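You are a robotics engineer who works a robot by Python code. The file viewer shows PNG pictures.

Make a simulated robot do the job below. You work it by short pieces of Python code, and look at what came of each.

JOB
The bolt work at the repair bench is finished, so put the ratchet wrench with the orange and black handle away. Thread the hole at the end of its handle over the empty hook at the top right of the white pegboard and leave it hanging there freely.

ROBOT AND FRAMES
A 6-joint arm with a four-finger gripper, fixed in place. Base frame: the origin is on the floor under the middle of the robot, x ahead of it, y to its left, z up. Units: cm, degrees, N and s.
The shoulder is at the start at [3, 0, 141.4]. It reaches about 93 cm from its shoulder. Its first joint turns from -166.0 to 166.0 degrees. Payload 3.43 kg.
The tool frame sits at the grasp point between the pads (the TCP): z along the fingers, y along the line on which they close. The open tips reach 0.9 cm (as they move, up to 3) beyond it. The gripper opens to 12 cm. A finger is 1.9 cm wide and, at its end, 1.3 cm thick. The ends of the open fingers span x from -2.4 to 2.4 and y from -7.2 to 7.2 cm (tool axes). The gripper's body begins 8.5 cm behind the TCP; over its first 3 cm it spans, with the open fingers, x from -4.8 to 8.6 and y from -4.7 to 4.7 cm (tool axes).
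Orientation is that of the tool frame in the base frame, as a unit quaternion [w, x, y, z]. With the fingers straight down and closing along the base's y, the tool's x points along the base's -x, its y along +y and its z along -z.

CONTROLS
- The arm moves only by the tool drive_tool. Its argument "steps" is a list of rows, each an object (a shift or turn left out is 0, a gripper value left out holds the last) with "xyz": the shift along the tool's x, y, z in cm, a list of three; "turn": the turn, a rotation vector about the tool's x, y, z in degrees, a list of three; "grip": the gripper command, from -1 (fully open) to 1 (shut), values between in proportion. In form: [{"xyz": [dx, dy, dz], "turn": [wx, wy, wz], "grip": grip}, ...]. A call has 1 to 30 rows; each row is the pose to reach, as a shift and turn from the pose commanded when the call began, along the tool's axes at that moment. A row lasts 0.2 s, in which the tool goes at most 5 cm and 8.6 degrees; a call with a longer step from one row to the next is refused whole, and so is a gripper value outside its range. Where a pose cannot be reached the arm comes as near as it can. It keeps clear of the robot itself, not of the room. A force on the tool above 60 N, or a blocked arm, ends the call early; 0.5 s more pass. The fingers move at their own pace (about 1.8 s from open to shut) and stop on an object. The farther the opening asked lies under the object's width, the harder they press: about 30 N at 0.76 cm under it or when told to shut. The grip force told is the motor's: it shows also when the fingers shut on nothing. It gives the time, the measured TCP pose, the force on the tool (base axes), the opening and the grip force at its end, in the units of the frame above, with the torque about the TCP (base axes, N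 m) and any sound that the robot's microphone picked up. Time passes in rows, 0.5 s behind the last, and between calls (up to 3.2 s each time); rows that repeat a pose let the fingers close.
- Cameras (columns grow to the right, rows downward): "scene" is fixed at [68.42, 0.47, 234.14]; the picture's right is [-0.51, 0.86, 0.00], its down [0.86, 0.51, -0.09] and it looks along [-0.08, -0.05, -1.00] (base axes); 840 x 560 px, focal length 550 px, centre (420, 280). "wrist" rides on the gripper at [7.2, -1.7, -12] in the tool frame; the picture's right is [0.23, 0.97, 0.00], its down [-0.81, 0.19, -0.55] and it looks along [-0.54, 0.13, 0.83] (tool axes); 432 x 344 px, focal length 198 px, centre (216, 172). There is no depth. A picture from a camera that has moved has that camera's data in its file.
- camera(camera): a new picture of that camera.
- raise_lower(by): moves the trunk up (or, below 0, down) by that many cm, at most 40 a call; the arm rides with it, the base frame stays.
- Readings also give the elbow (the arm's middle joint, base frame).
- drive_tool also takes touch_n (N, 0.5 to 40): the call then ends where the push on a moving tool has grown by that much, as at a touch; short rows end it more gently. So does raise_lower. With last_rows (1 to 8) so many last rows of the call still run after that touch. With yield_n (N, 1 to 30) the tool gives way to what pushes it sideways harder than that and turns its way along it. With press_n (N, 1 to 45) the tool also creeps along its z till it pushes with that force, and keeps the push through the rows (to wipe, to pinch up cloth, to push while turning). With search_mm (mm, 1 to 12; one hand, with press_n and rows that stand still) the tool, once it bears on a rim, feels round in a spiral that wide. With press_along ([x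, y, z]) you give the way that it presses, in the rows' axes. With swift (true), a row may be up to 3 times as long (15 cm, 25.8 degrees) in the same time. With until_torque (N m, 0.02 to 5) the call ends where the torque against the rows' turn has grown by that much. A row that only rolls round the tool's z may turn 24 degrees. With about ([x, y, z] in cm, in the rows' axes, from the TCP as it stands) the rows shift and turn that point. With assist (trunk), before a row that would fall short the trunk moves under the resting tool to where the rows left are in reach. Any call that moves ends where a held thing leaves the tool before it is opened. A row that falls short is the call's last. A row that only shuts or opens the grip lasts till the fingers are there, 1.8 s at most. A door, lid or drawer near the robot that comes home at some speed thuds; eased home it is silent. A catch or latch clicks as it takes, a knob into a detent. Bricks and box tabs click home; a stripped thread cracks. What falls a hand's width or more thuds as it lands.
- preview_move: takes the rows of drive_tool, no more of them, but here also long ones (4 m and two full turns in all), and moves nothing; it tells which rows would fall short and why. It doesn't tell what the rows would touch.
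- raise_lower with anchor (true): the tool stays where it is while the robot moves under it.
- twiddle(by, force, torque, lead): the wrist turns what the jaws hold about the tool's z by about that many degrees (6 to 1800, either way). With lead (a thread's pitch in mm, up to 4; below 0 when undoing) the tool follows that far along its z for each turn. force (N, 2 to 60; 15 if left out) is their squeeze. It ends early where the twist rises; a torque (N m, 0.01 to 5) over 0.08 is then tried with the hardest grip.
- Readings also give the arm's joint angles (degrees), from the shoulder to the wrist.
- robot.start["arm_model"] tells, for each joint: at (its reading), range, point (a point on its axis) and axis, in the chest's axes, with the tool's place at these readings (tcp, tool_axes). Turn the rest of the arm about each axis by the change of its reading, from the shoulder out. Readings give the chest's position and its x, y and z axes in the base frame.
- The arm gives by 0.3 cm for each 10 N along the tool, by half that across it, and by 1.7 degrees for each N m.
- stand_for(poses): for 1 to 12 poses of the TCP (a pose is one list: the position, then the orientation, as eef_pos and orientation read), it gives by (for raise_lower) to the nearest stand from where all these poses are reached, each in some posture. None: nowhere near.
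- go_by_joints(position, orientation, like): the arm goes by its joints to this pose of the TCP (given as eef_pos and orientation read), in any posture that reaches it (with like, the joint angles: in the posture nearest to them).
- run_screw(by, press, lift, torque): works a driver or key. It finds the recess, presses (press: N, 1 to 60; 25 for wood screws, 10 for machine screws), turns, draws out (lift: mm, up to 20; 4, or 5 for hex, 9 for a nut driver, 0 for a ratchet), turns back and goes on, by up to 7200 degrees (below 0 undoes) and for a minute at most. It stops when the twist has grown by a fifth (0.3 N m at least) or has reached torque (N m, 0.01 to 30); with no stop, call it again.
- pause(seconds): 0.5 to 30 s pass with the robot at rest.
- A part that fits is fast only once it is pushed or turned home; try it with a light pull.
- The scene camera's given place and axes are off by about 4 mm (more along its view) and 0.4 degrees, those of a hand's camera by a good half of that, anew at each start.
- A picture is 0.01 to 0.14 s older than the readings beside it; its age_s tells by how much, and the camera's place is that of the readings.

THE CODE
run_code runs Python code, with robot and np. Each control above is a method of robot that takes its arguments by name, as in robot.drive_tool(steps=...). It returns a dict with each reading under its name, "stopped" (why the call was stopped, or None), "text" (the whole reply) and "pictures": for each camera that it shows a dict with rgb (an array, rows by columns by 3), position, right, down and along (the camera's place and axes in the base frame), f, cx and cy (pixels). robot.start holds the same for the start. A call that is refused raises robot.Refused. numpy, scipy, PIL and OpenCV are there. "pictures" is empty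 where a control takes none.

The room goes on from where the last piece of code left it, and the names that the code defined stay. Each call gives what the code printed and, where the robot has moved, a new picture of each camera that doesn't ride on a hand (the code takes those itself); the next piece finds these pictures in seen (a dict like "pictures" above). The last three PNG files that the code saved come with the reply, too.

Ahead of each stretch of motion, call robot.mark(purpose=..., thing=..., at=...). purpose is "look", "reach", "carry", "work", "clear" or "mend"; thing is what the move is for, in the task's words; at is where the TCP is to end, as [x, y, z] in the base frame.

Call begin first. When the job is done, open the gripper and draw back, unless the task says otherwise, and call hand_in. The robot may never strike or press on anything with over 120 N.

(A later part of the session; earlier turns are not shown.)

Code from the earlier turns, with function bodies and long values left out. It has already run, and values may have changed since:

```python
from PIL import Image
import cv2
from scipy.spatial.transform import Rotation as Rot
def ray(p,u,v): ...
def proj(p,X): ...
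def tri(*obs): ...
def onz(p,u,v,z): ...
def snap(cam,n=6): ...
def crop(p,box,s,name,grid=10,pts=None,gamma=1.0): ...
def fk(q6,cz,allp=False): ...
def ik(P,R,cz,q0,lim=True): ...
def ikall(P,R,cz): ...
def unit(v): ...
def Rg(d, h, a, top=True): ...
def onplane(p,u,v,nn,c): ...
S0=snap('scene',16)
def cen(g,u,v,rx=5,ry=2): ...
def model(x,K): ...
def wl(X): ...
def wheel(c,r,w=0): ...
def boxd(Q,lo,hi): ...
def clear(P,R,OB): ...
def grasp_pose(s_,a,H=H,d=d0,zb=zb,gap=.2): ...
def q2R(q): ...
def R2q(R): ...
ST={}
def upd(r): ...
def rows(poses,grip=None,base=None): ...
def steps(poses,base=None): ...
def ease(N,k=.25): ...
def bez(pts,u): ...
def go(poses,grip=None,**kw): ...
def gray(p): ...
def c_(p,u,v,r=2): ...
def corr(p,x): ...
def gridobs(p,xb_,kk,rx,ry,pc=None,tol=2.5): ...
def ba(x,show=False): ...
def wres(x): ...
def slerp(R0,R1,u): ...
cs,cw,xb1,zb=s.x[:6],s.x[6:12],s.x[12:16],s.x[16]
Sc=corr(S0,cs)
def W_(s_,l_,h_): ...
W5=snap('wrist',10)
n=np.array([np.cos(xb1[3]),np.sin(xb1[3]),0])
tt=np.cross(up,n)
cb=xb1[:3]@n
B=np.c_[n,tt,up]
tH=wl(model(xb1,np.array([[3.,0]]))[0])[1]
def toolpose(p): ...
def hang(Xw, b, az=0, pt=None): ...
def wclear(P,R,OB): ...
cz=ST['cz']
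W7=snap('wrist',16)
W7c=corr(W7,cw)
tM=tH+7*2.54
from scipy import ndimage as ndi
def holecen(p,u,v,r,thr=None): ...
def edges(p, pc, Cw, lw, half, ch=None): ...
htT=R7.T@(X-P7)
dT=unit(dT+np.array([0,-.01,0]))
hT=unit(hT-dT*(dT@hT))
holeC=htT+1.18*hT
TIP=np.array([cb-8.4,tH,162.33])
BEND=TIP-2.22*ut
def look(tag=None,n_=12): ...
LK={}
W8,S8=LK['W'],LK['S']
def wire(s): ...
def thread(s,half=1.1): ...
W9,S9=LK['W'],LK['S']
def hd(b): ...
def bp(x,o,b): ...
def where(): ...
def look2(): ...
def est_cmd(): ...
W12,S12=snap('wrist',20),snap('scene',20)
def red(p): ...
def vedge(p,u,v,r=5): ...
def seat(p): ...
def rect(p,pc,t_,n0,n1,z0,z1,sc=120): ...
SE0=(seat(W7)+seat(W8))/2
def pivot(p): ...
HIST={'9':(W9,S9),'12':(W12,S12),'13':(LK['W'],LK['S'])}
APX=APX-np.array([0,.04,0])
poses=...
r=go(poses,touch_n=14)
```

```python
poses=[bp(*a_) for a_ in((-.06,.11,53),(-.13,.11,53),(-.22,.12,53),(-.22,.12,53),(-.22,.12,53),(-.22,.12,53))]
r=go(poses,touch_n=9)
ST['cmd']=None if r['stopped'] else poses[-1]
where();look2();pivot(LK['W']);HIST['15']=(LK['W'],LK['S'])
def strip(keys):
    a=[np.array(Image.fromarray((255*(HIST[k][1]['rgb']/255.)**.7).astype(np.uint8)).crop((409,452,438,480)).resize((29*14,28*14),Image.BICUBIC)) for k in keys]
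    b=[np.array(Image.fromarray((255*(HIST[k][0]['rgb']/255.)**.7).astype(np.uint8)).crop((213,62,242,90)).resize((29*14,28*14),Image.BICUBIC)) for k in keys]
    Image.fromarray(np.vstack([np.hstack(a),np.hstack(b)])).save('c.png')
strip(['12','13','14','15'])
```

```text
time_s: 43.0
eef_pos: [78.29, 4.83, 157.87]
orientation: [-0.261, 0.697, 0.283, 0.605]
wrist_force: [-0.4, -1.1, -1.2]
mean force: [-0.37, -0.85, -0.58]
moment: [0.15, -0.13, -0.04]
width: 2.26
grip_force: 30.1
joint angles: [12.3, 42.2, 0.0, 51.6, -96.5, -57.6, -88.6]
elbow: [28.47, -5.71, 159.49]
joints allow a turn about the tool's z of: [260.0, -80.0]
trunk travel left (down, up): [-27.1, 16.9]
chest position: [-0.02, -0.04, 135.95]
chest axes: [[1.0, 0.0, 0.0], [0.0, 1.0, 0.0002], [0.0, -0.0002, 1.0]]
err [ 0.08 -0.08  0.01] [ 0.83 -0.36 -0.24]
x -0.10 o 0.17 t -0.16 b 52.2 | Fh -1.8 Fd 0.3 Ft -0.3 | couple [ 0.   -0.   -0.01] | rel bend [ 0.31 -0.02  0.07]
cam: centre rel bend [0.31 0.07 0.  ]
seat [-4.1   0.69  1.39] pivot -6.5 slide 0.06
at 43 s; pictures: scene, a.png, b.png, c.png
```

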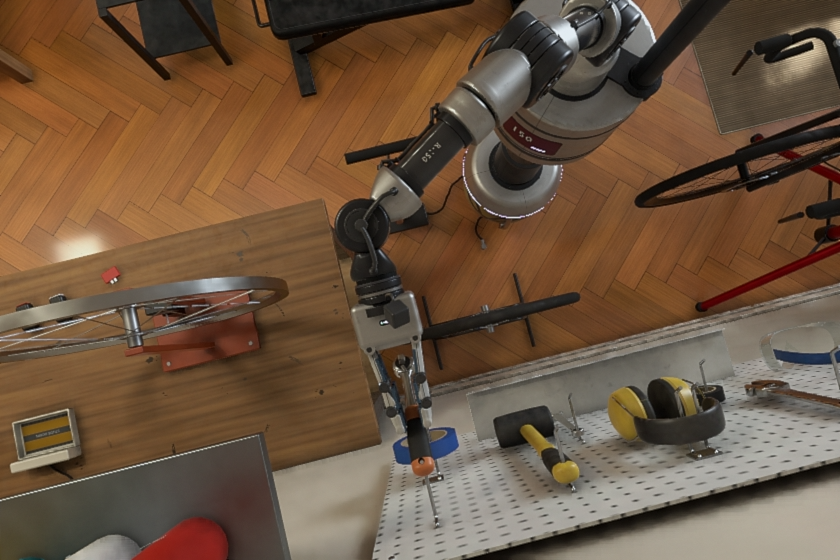

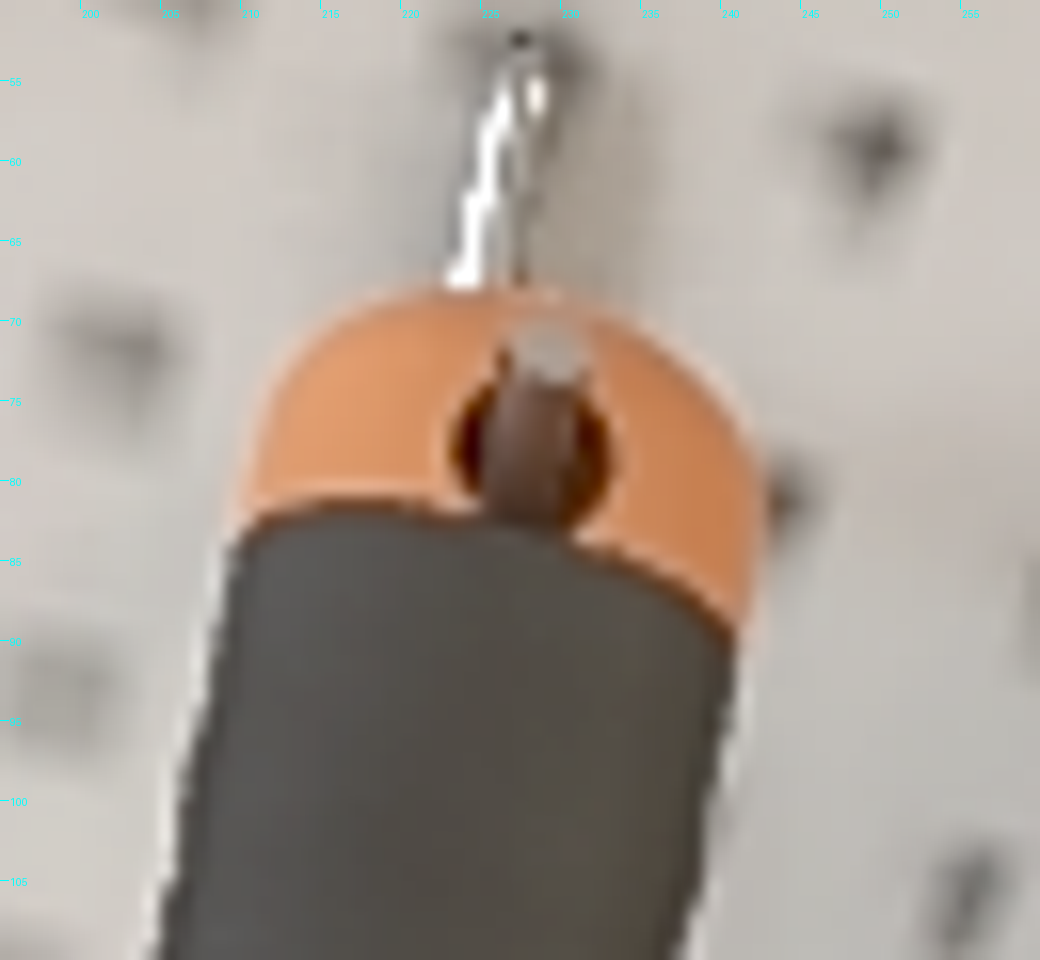

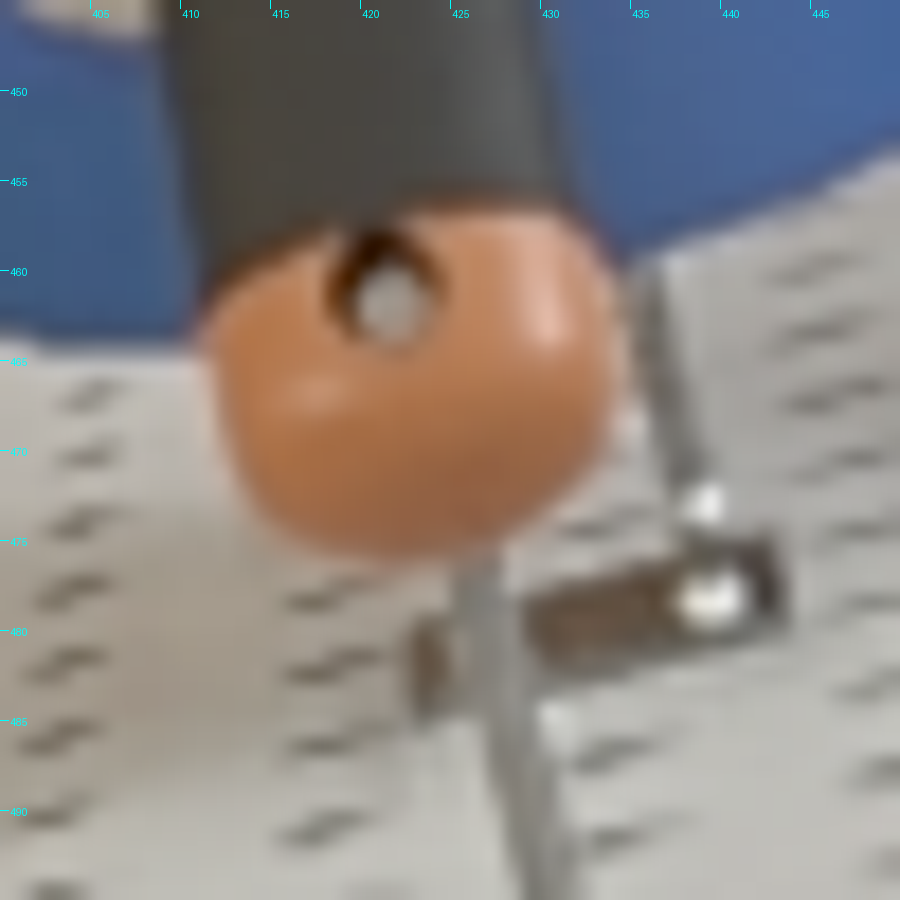

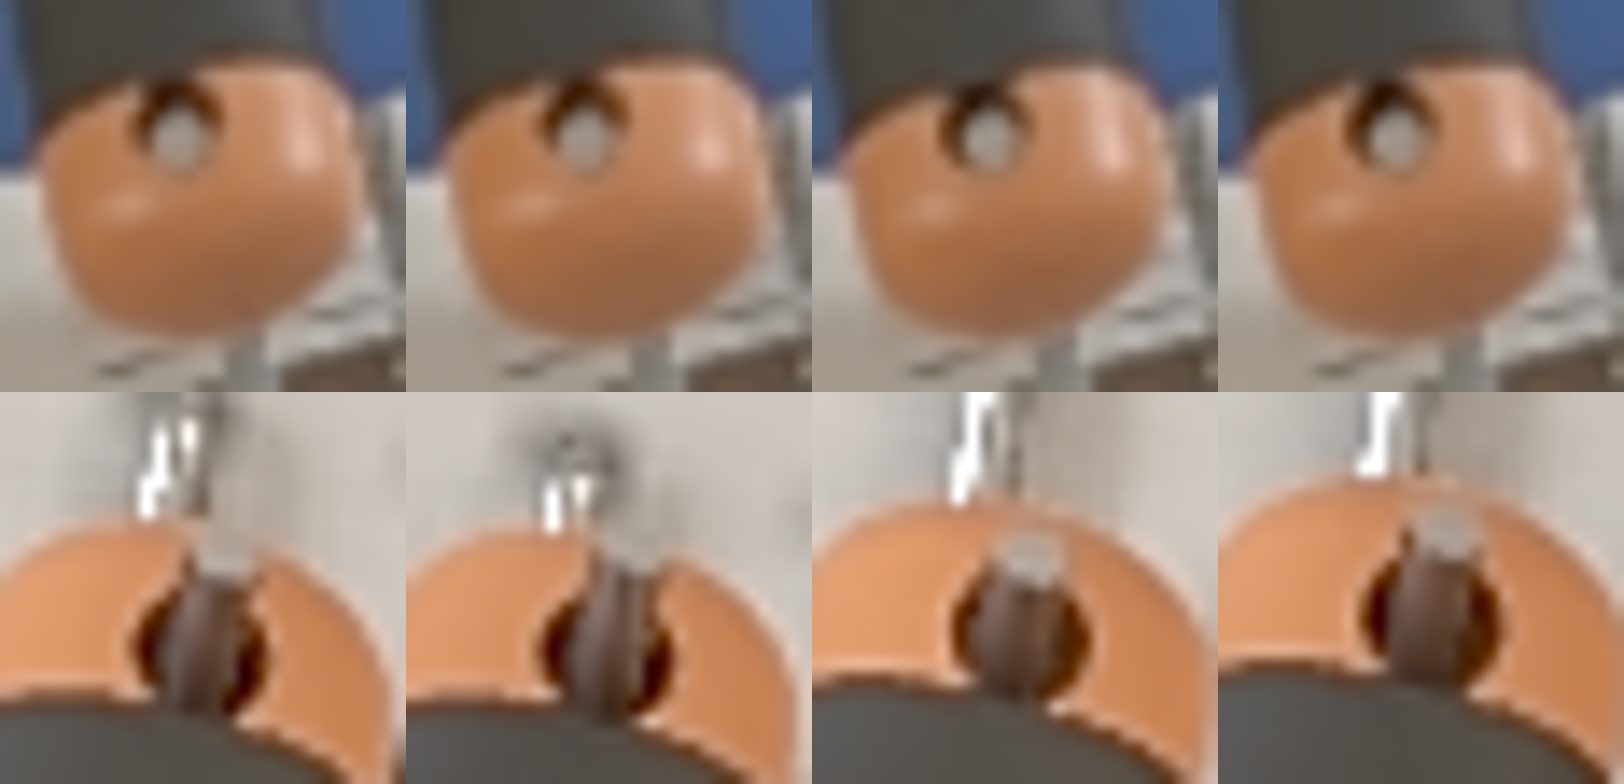

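```python
holeC0,dT0,hT0,htT0=holeC.copy(),dT.copy(),hT.copy(),htT.copy()
def setseat(th,dd):
    global holeC,dT,hT,htT
    ax=np.cross(dT0,hT0);Rm=Rot.from_rotvec(ax*np.radians(th)).as_matrix();C=holeC0-6.5*dT0
    dT,hT=Rm@dT0,Rm@hT0;holeC=C+Rm@(holeC0-C)+dd*dT;htT=holeC-1.18*hT
setseat(-6.5,.06)
W15,S15=HIST['15'];P_,R_=toolpose(W15);print(proj(corr(W15,cw),P_+R_@htT),proj(Sc,P_+R_@htT))
def bp2(x,o,b,ph,l=0):
    h,d=hd(b);c=B@(A2-x*h+o*d+np.array([0,l,0]));P,R=hang(wl(c),b)
    Rm=Rot.from_rotvec(B@h*np.radians(ph)).as_matrix();return c+Rm@(P-c),Rm@R
Pc,Rc=ST['cmd'];bc=np.degrees(np.arcsin(-(Rc@hT)[2]));h_,d_=hd(bc)
A2=wl(Pc+Rc@holeC)+.25*h_-.2*d_;print(bc,A2-BEND)
def where():
    r=ST['r'];hw_=wl(ST['R']@hT);b=np.degrees(np.arcsin(-hw_[2]));h,d=hd(b);c=wl(ST['P']+ST['R']@holeC)-A2
    Fw=wl(r.get('mean force',r['wrist_force']))+[0,0,2.2];com=wl(ST['R']@(holeC-12.1*dT-.5*hT))
    M=wl(r['moment'])-np.cross(com/100,[0,0,-2.2])-np.cross(wl(ST['R']@holeC)/100,Fw)
    print('x %.2f o %.2f t %.2f b %.1f yaw %.1f| Fh %.1f Fd %.1f Ft %.1f | couple h,d,t'%(-c@h,c@d,c[1],b,np.degrees(hw_[1]),Fw@h,Fw@d,Fw[1]),np.array([M@h,M@d,M[1]]))
where()
for ph in(-33,33):
    P,R=bp2(.45,.2,47,ph);print(ph,wl(P)-TIP,ik(P,R,cz,ST['q']),ik(*bp2(0,.2,32,ph),cz,ST['q']),ik(*bp2(-.5,.2,18,ph),cz,ST['q']))
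```

```text
[228.95  78.5 ] [422.12 460.92]
46.5 [-0.07  0.14  0.23]
x 0.36 o 0.26 t -0.16 b 45.7 yaw 0.1| Fh -1.8 Fd 0.5 Ft -0.3 | couple h,d,t [ 0.01 -0.01 -0.02]
-33 [-5.82 -4.02 -3.4 ] (array([  15.53,   62.3 ,   12.44, -104.  ,  -77.24,  -94.71]), np.float64(6.689964335622605)) (array([  15.17,   67.98,   12.44,  -89.87,  -74.62, -107.28]), np.float64(4.845613907057639)) (array([  13.54,   73.37,   12.44,  -75.73,  -73.46, -120.2 ]), np.float64(4.482580665007168))
33 [-5.86  4.21 -3.44] (array([  2.41,  24.94,  75.1 , -98.27, -27.42, -63.99]), np.float64(4.926737975352825e-14)) (array([   2.06,   27.83,   84.74,  -52.36,  -36.35, -104.63]), np.float64(4.3860509697816225e-12)) (array([   0.17,   34.58,   86.48,  -31.93,  -51.82, -118.98]), np.float64(6.546645078562979e-11))
at 43 s; pictures: none, as the robot has not moved
```

```python
poses=[bp2(.25+.22*min(1,u*6),.2-.03*min(1,u*6),46.5+1.5*min(1,u*4),33*u) for u in ease(12,.25)]
poses+=[poses[-1]]*2
r=go(poses,touch_n=8)
ST['cmd']=None if r['stopped'] else poses[-1]
where();look2();pivot(LK['W']);HIST['16']=(LK['W'],LK['S'])
```

```text
time_s: 46.0
eef_pos: [75.75, 8.18, 158.95]
orientation: [-0.257, 0.783, 0.016, 0.566]
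wrist_force: [-0.2, -1.1, -2.6]
mean force: [-0.08, 0.01, -1.97]
moment: [-0.04, -0.06, -0.06]
width: 2.26
grip_force: 29.7
joint angles: [2.3, 24.9, 0.0, 74.7, -100.0, -27.5, -62.4]
elbow: [21.33, -0.61, 166.29]
joints allow a turn about the tool's z of: [230.0, -110.0]
trunk travel left (down, up): [-27.1, 16.9]
chest position: [0.01, -0.01, 135.95]
chest axes: [[1.0, 0.0, -0.0002], [0.0, 1.0, -0.0001], [0.0002, 0.0001, 1.0]]
err [ 0.02 -0.09 -0.05] [ 0.46 -0.38  0.16]
x 0.52 o 0.14 t -0.06 b 47.4 yaw 0.2| Fh -0.2 Fd 0.1 Ft 0.1 | couple h,d,t [ 0.04 -0.05  0.03]
cam: centre rel bend [-0.11  0.13  0.73]
seat [-4.18  0.67  0.54] pivot -6.6 slide 0.06
at 46 s; pictures: scene, a.png, b.png
```

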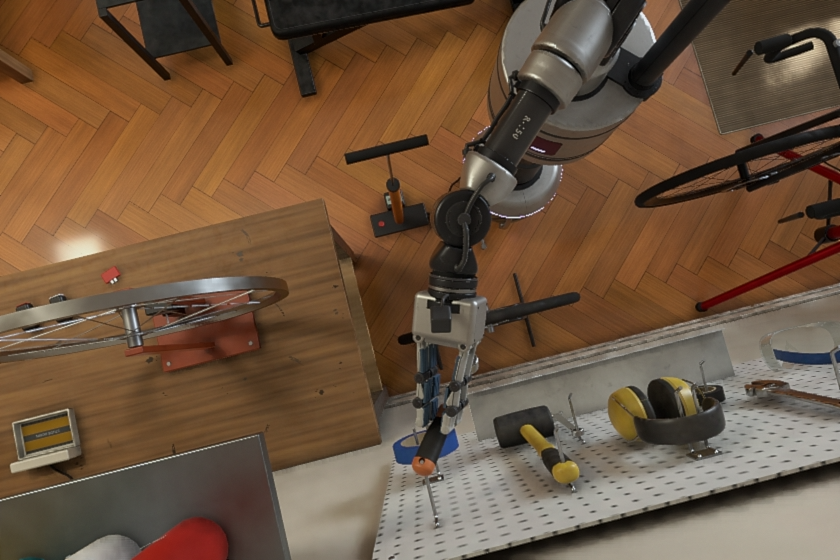

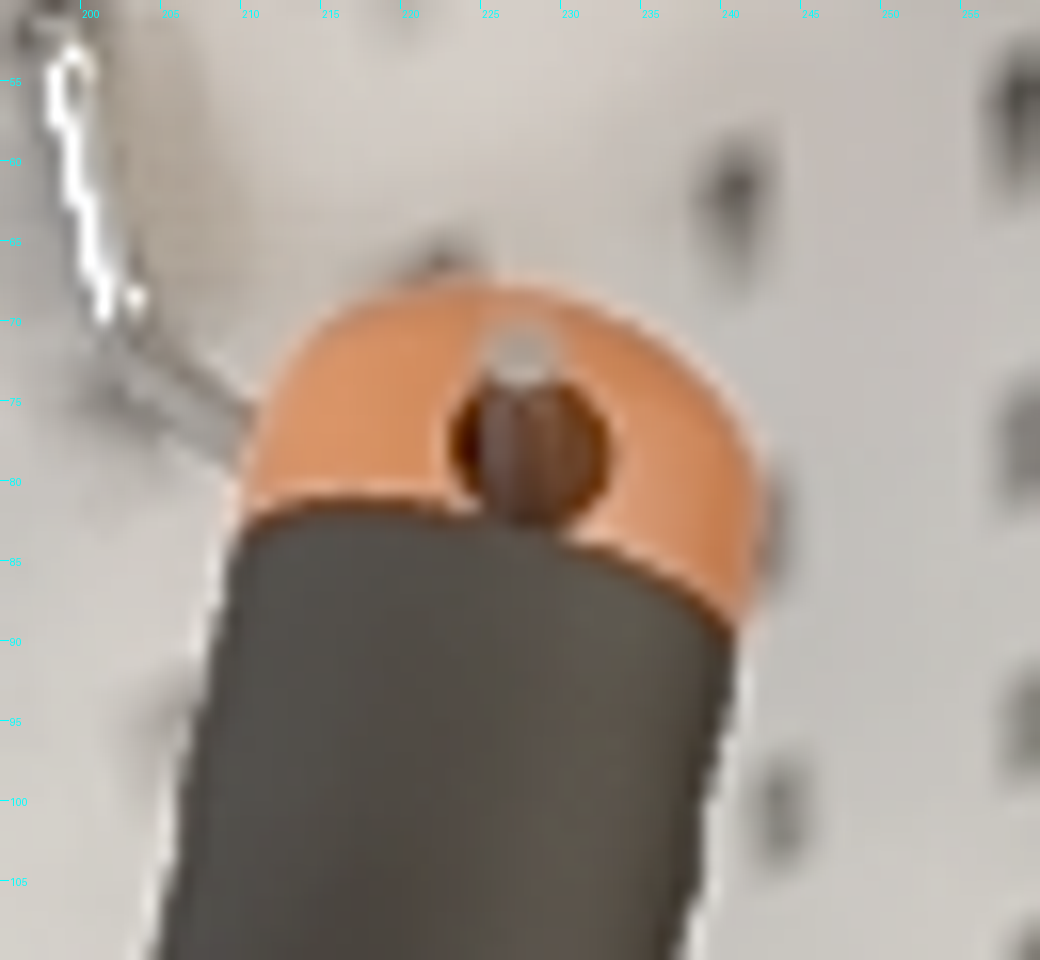

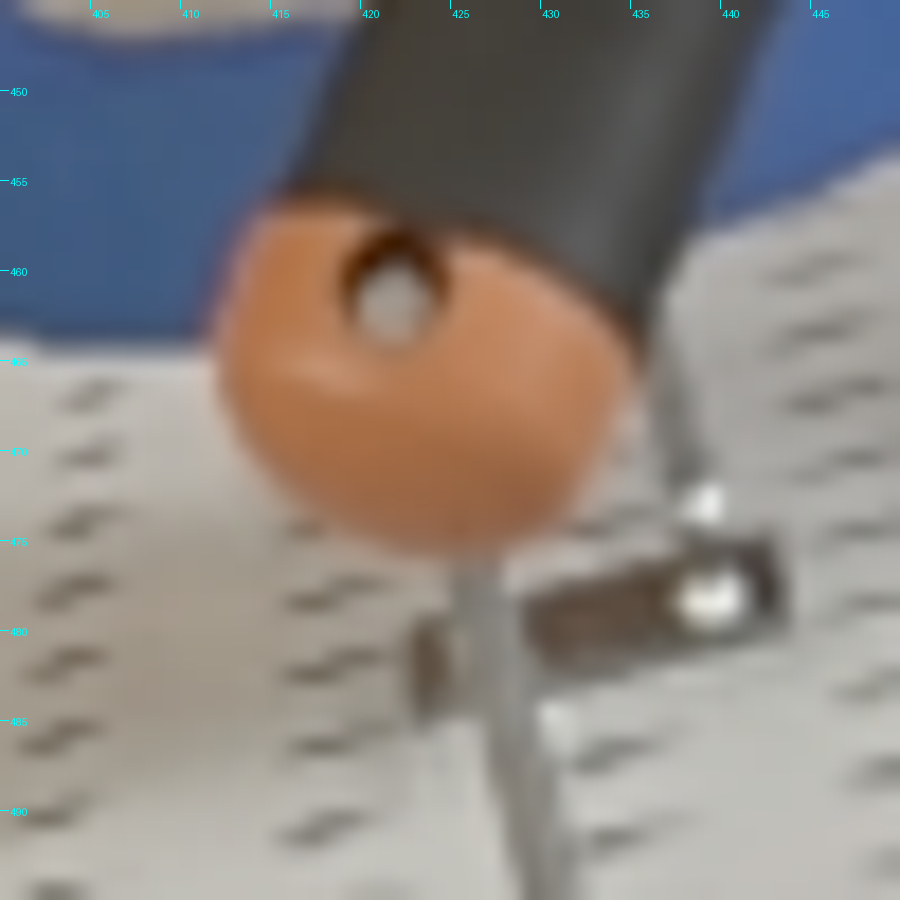

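```python
PH=33
def step(lst,tag,touch=8,hold=3):
    poses=[bp2(*a_) for a_ in lst];poses+=[poses[-1]]*hold
    r=go(poses,touch_n=touch)
    ST['cmd']=None if r['stopped'] else poses[-1]
    where();look2();LK['piv']=pivot(LK['W']);HIST[tag]=(LK['W'],LK['S'])
step([(.3,.18,47.5,PH),(.2,.2,46,PH),(.12,.21,44,PH),(.05,.22,42,PH)],'17')
```

```text
time_s: 47.6
eef_pos: [76.04, 8.62, 158.18]
orientation: [-0.279, 0.753, 0.004, 0.596]
wrist_force: [-1.0, -2.2, 1.7]
mean force: [-0.09, -1.09, 1.84]
moment: [-0.2, -0.13, -0.13]
width: 2.26
grip_force: 29.7
joint angles: [2.2, 25.3, 0.0, 79.5, -78.5, -28.0, -82.1]
elbow: [21.22, -0.57, 166.41]
joints allow a turn about the tool's z of: [250.0, -90.0]
trunk travel left (down, up): [-27.1, 16.9]
chest position: [-0.04, -0.06, 135.95]
chest axes: [[1.0, 0.0, 0.0002], [0.0, 1.0, 0.0003], [-0.0002, -0.0003, 1.0]]
err [-0.08 -0.04  0.13] [-0.1  -0.39 -0.33]
x 0.26 o 0.28 t 0.01 b 41.8 yaw -0.5| Fh -3.3 Fd 2.5 Ft -0.7 | couple h,d,t [ 0.01 -0.06  0.35]
cam: centre rel bend [-0.16  0.05  0.58]
seat [-4.16  0.67  0.57] pivot -6.5 slide 0.06
at 48 s; pictures: scene, a.png, b.png
```

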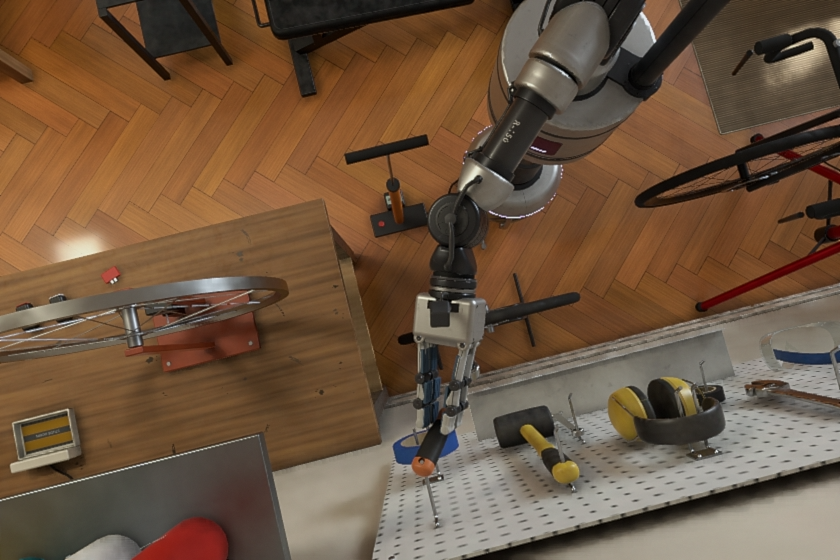

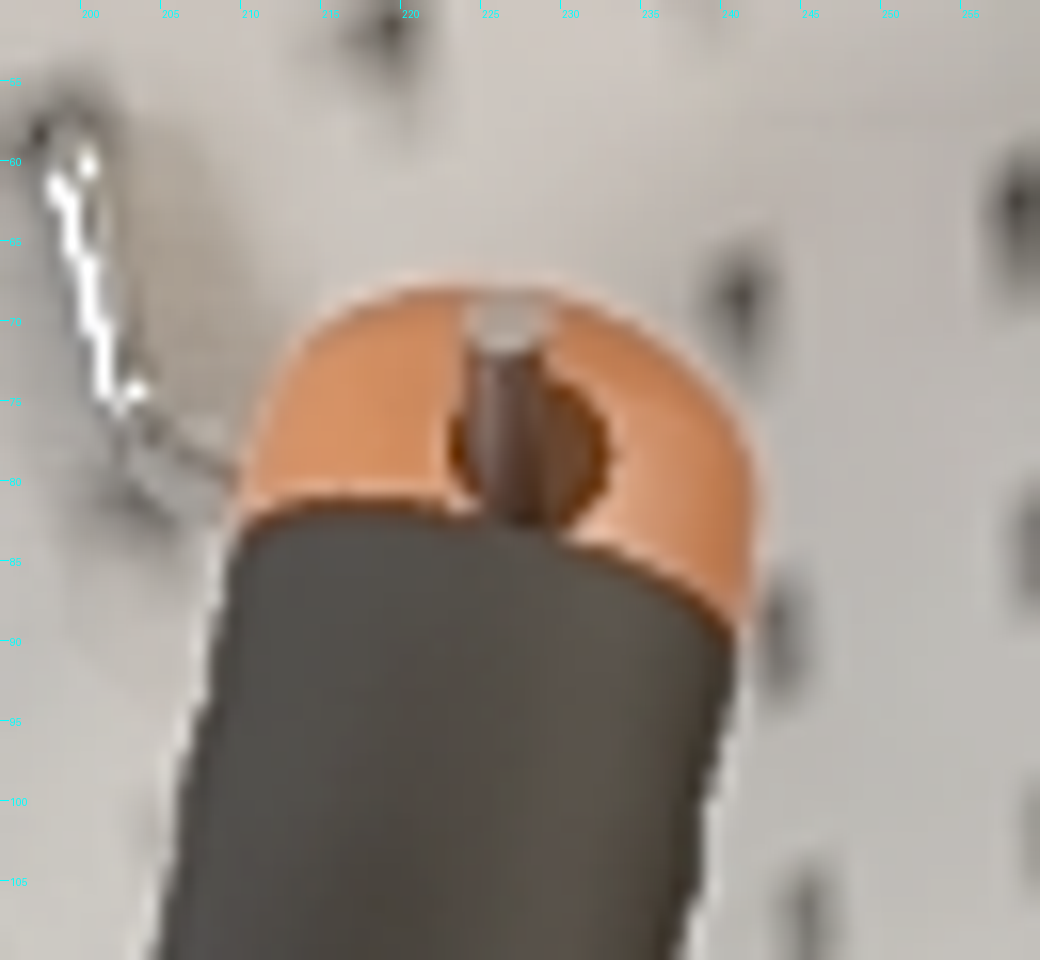

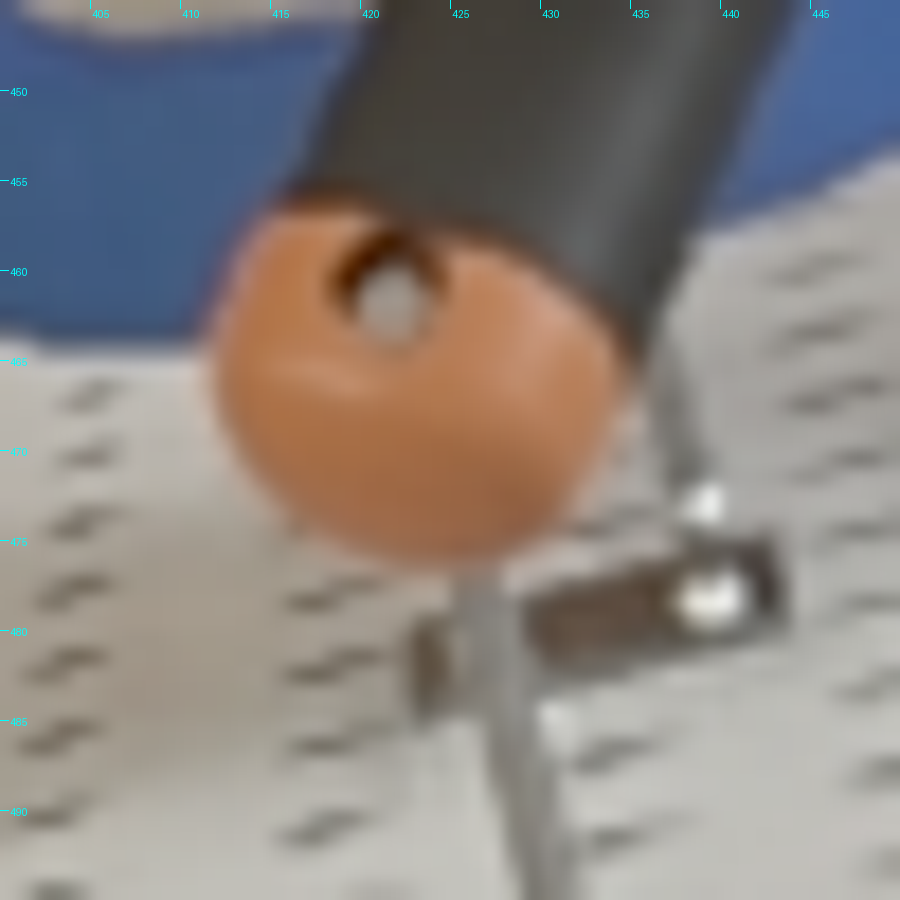

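```python
step([(.05-.05*u,.23+.02*u,42-.7*u,33-10.5*u) for u in ease(5,.25)],'18')
```

```text
time_s: 49.4
eef_pos: [76.64, 7.46, 157.49]
orientation: [-0.286, 0.728, 0.089, 0.617]
wrist_force: [0.5, -0.2, 1.9]
mean force: [-0.05, -0.95, 0.88]
moment: [0.05, -0.26, -0.07]
width: 2.26
grip_force: 29.7
joint angles: [6.0, 29.5, 0.0, 76.6, -76.5, -39.0, -92.5]
elbow: [23.72, -2.14, 164.62]
joints allow a turn about the tool's z of: [260.0, -80.0]
trunk travel left (down, up): [-27.1, 16.9]
chest position: [-0.02, -0.03, 135.95]
chest axes: [[1.0, 0.0, 0.0], [0.0, 1.0, 0.0001], [0.0, -0.0001, 1.0]]
err [-0.12 -0.1   0.01] [ 0.62 -0.56 -0.08]
x 0.23 o 0.19 t 0.00 b 40.5 yaw -0.0| Fh -2.5 Fd 1.9 Ft -0.6 | couple h,d,t [-0.03 -0.03  0.03]
cam: centre rel bend [0.03 0.09 0.38]
seat [-4.24  0.7   0.52] pivot -6.7 slide 0.06
at 49 s; pictures: scene, a.png, b.png
```

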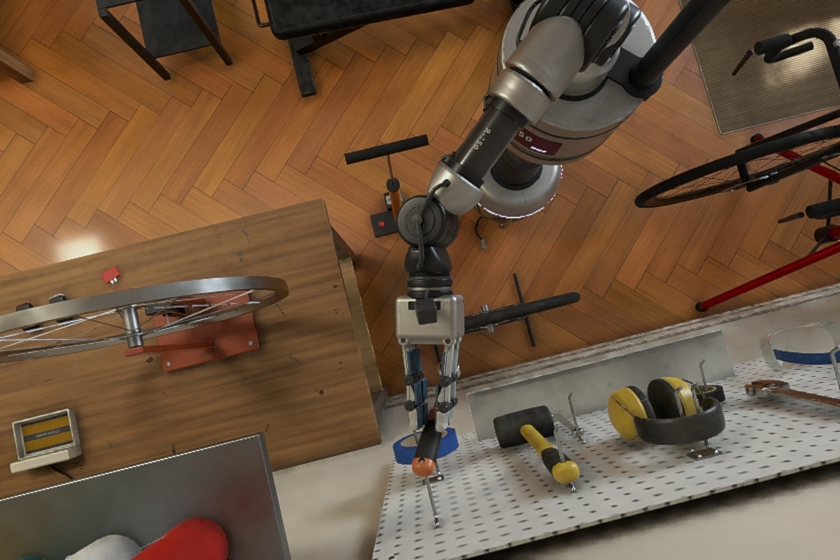

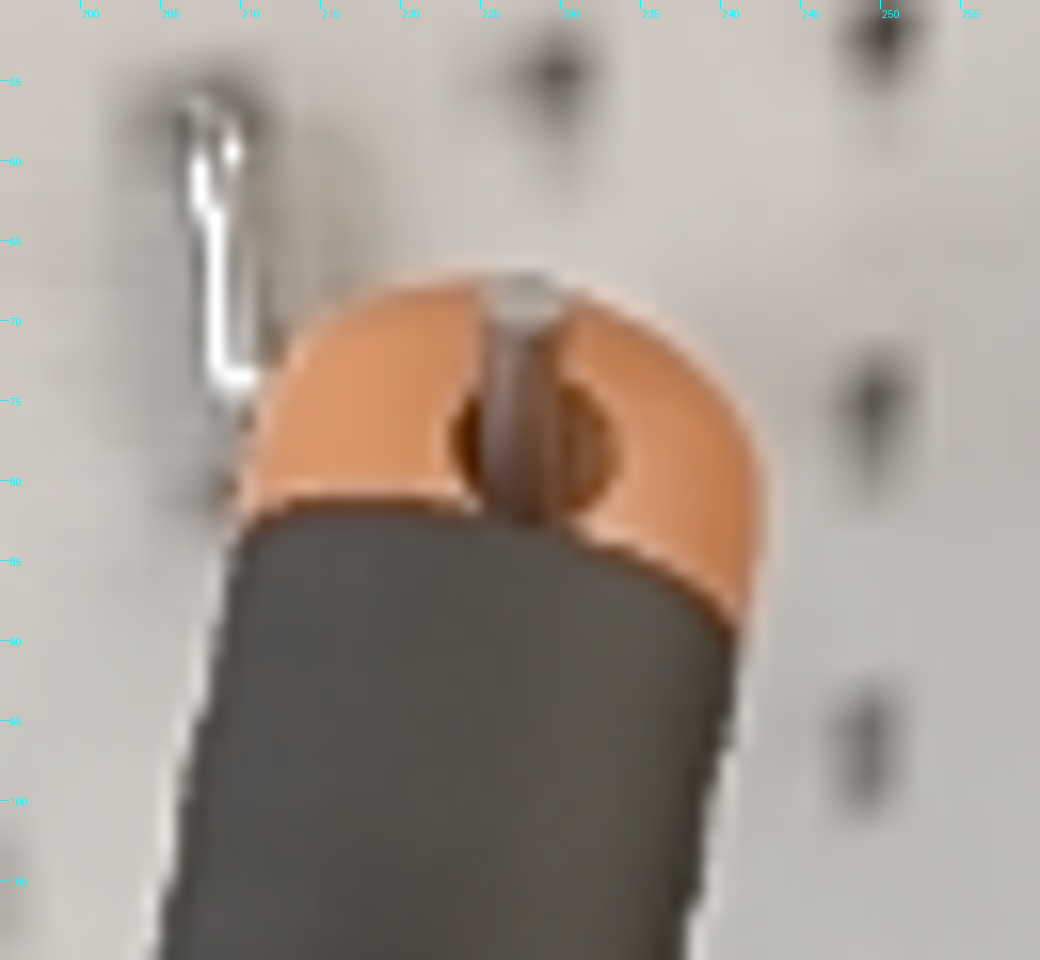

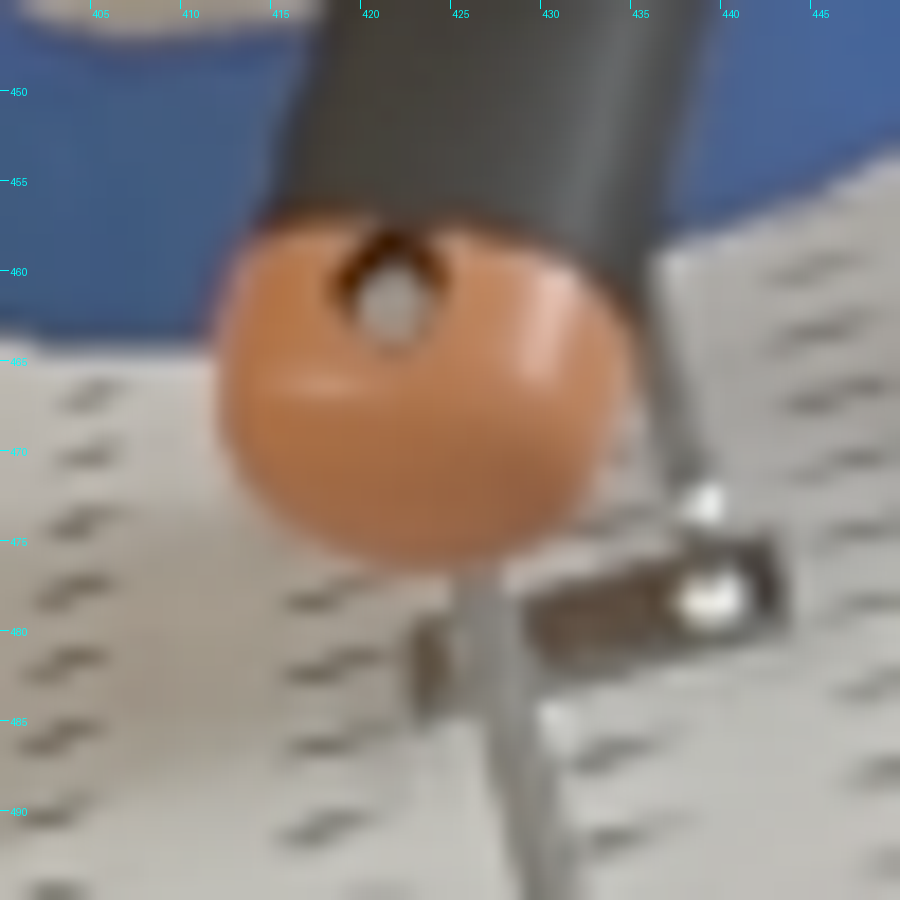

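```python
step([(0-.15*u,.25+.02*u,41.3-4*u,22.5) for u in ease(4,.2)],'19')
```

```text
time_s: 51.0
eef_pos: [76.8, 7.55, 157.15]
orientation: [-0.298, 0.708, 0.083, 0.635]
wrist_force: [-1.8, -3.4, 4.5]
mean force: [-2.76, -3.5, 4.26]
moment: [-0.15, -0.05, -0.08]
width: 2.26
grip_force: 29.4
joint angles: [5.8, 30.3, 0.0, 78.6, -68.3, -40.9, -100.0]
elbow: [24.02, -1.99, 164.76]
joints allow a turn about the tool's z of: [270.0, -70.0]
trunk travel left (down, up): [-27.1, 16.9]
chest position: [-0.23, -0.07, 135.92]
chest axes: [[1.0, 0.0, 0.0008], [0.0, 1.0, 0.0005], [-0.0008, -0.0005, 1.0]]
err [-0.22 -0.27  0.2 ] [ 0.04 -0.33 -0.12]
x 0.29 o 0.24 t -0.04 b 37.0 yaw -0.2| Fh -7.4 Fd 2.5 Ft -0.5 | couple h,d,t [0.   0.1  0.68]
cam: centre rel bend [-0.12 -0.01  0.56]
seat [-3.57  0.48  0.4 ] pivot -5.5 slide 0.06
at 51 s; pictures: scene, a.png, b.png
```

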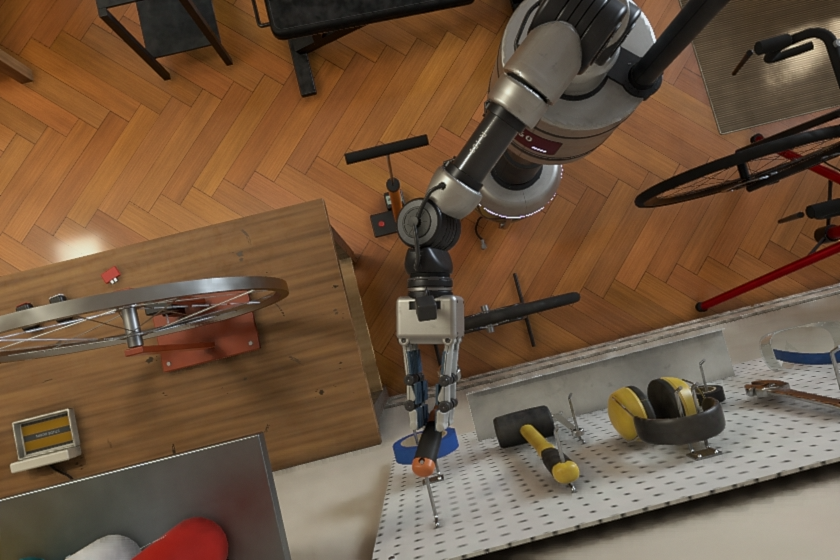

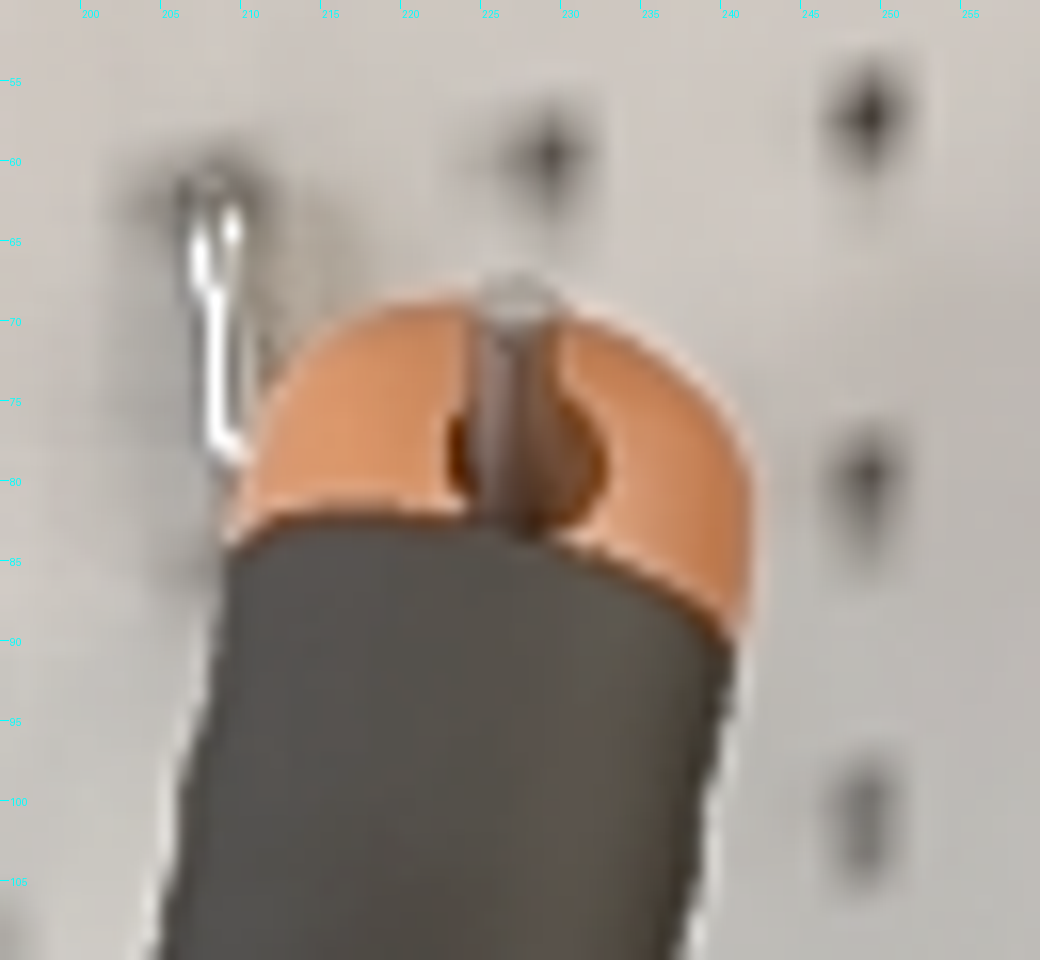

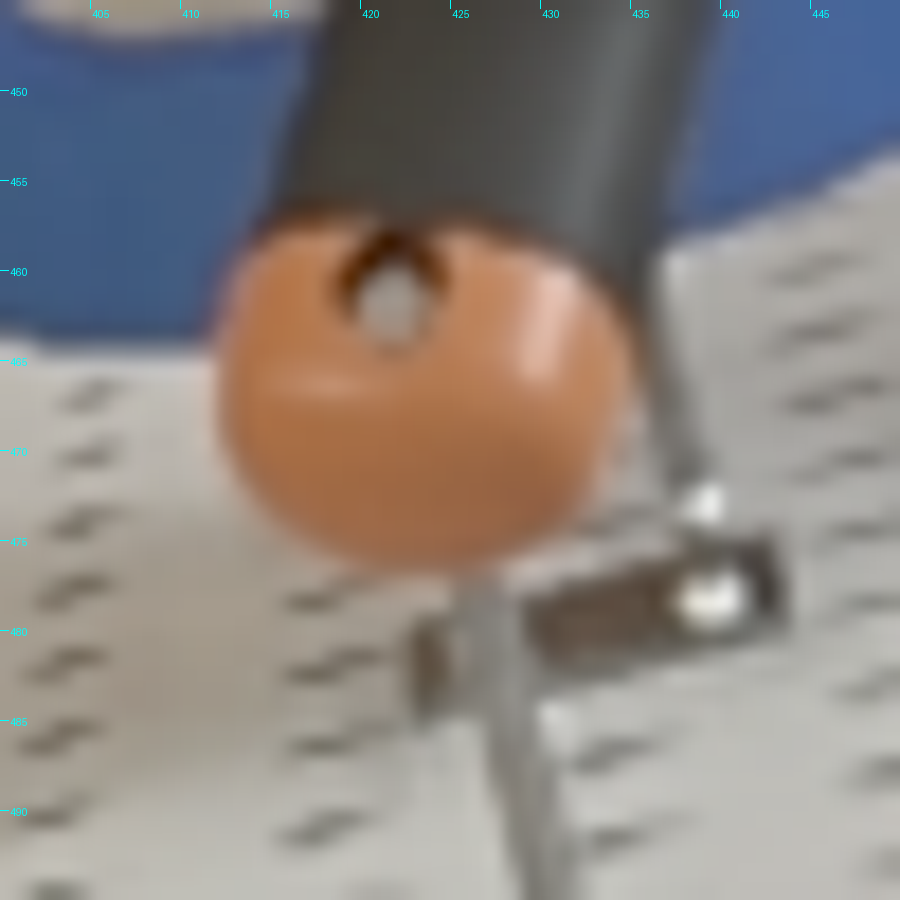

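```python
step([(-.15,.27+.01*u,37.3,22.5-6.5*u) for u in ease(4,.2)],'20',touch=12,hold=2)
```

```text
time_s: 52.4
eef_pos: [77.27, 6.91, 156.81]
orientation: [-0.3, 0.691, 0.131, 0.645]
wrist_force: [-4.0, -1.6, 0.8]
mean force: [-3.22, -2.41, 1.65]
moment: [0.21, -0.14, -0.02]
width: 2.26
grip_force: 29.9
joint angles: [7.8, 33.6, 0.0, 74.8, -70.8, -46.7, -102.3]
elbow: [25.5, -3.25, 163.47]
joints allow a turn about the tool's z of: [270.0, -70.0]
trunk travel left (down, up): [-27.1, 16.9]
chest position: [-0.22, -0.07, 135.92]
chest axes: [[1.0, 0.0, 0.0007], [0.0, 1.0, 0.0005], [-0.0007, -0.0005, 1.0]]
err [-0.21 -0.23  0.08] [ 1.06 -0.3  -0.15]
x 0.25 o 0.19 t -0.07 b 36.3 yaw 0.2| Fh -5.5 Fd 0.7 Ft 0.6 | couple h,d,t [0.13 0.13 0.19]
cam: centre rel bend [0.03 0.04 0.51]
seat [-3.84  0.49  0.41] pivot -5.9 slide 0.06
at 52 s; pictures: scene, a.png, b.png
```

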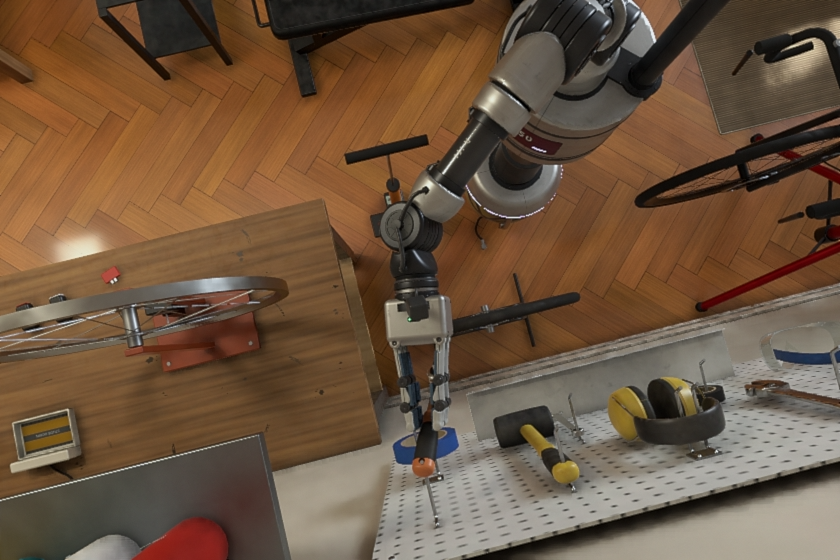

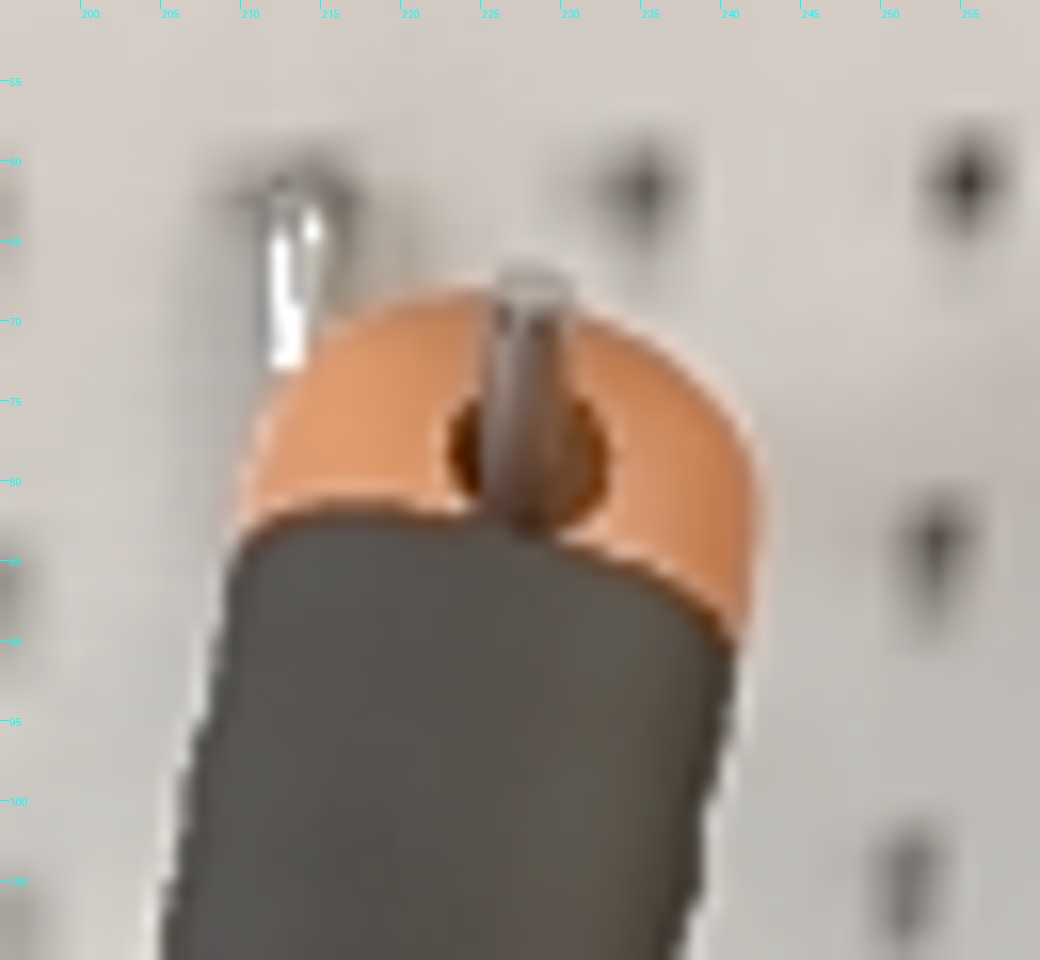

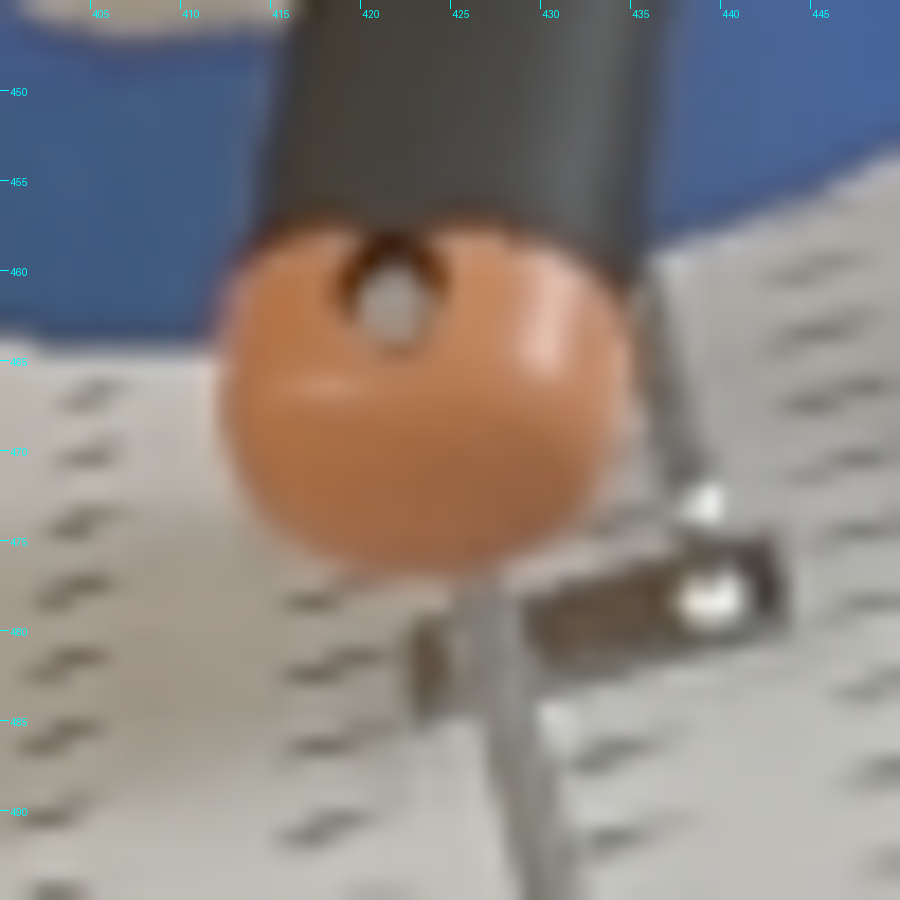

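```python
step([(-.15-.13*u,.28,37.3-3.3*u,16-16*u) for u in ease(8,.2)],'21',touch=12,hold=2)
for ph in(-8,-12,-16): print(ph,ik(*bp2(-.4,.27,31,ph),cz,ST['q']))
```

```text
time_s: 54.8
eef_pos: [78.81, 5.61, 156.23]
orientation: [-0.293, 0.629, 0.253, 0.674]
wrist_force: [-4.1, -2.6, 3.5]
mean force: [-2.88, -2.94, 3.3]
moment: [0.19, 0.13, -0.01]
width: 2.26
grip_force: 30.3
joint angles: [11.5, 44.1, 0.0, 60.4, -75.6, -59.6, -108.2]
elbow: [29.65, -5.31, 158.98]
joints allow a turn about the tool's z of: [280.0, -60.0]
trunk travel left (down, up): [-27.1, 16.9]
chest position: [-0.23, -0.07, 135.92]
chest axes: [[1.0, 0.0, 0.0008], [0.0, 1.0, 0.0005], [-0.0008, -0.0005, 1.0]]
err [-0.28 -0.19  0.17] [ 0.91  0.17 -0.17]
x 0.15 o 0.26 t -0.01 b 33.5 yaw 0.3| Fh -6.5 Fd 2.3 Ft -0.0 | couple h,d,t [0.19 0.12 0.52]
cam: centre rel bend [-0.06  0.15  0.49]
seat [-3.58  0.39 -0.76] pivot -5.4 slide 0.06
-8 (array([  12.6 ,   52.38,   47.08,  -77.93,  -65.01, -109.85]), np.float64(9.620336495502777e-15))
-12 (array([  13.23,   56.92,   37.82,  -81.05,  -67.08, -107.41]), np.float64(3.4458579432194375e-14))
-16 (array([  13.78,   64.92,   21.21,  -85.25,  -68.98, -101.  ]), np.float64(1.7776734536571184e-11))
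at 55 s; pictures: scene, a.png, b.png
```

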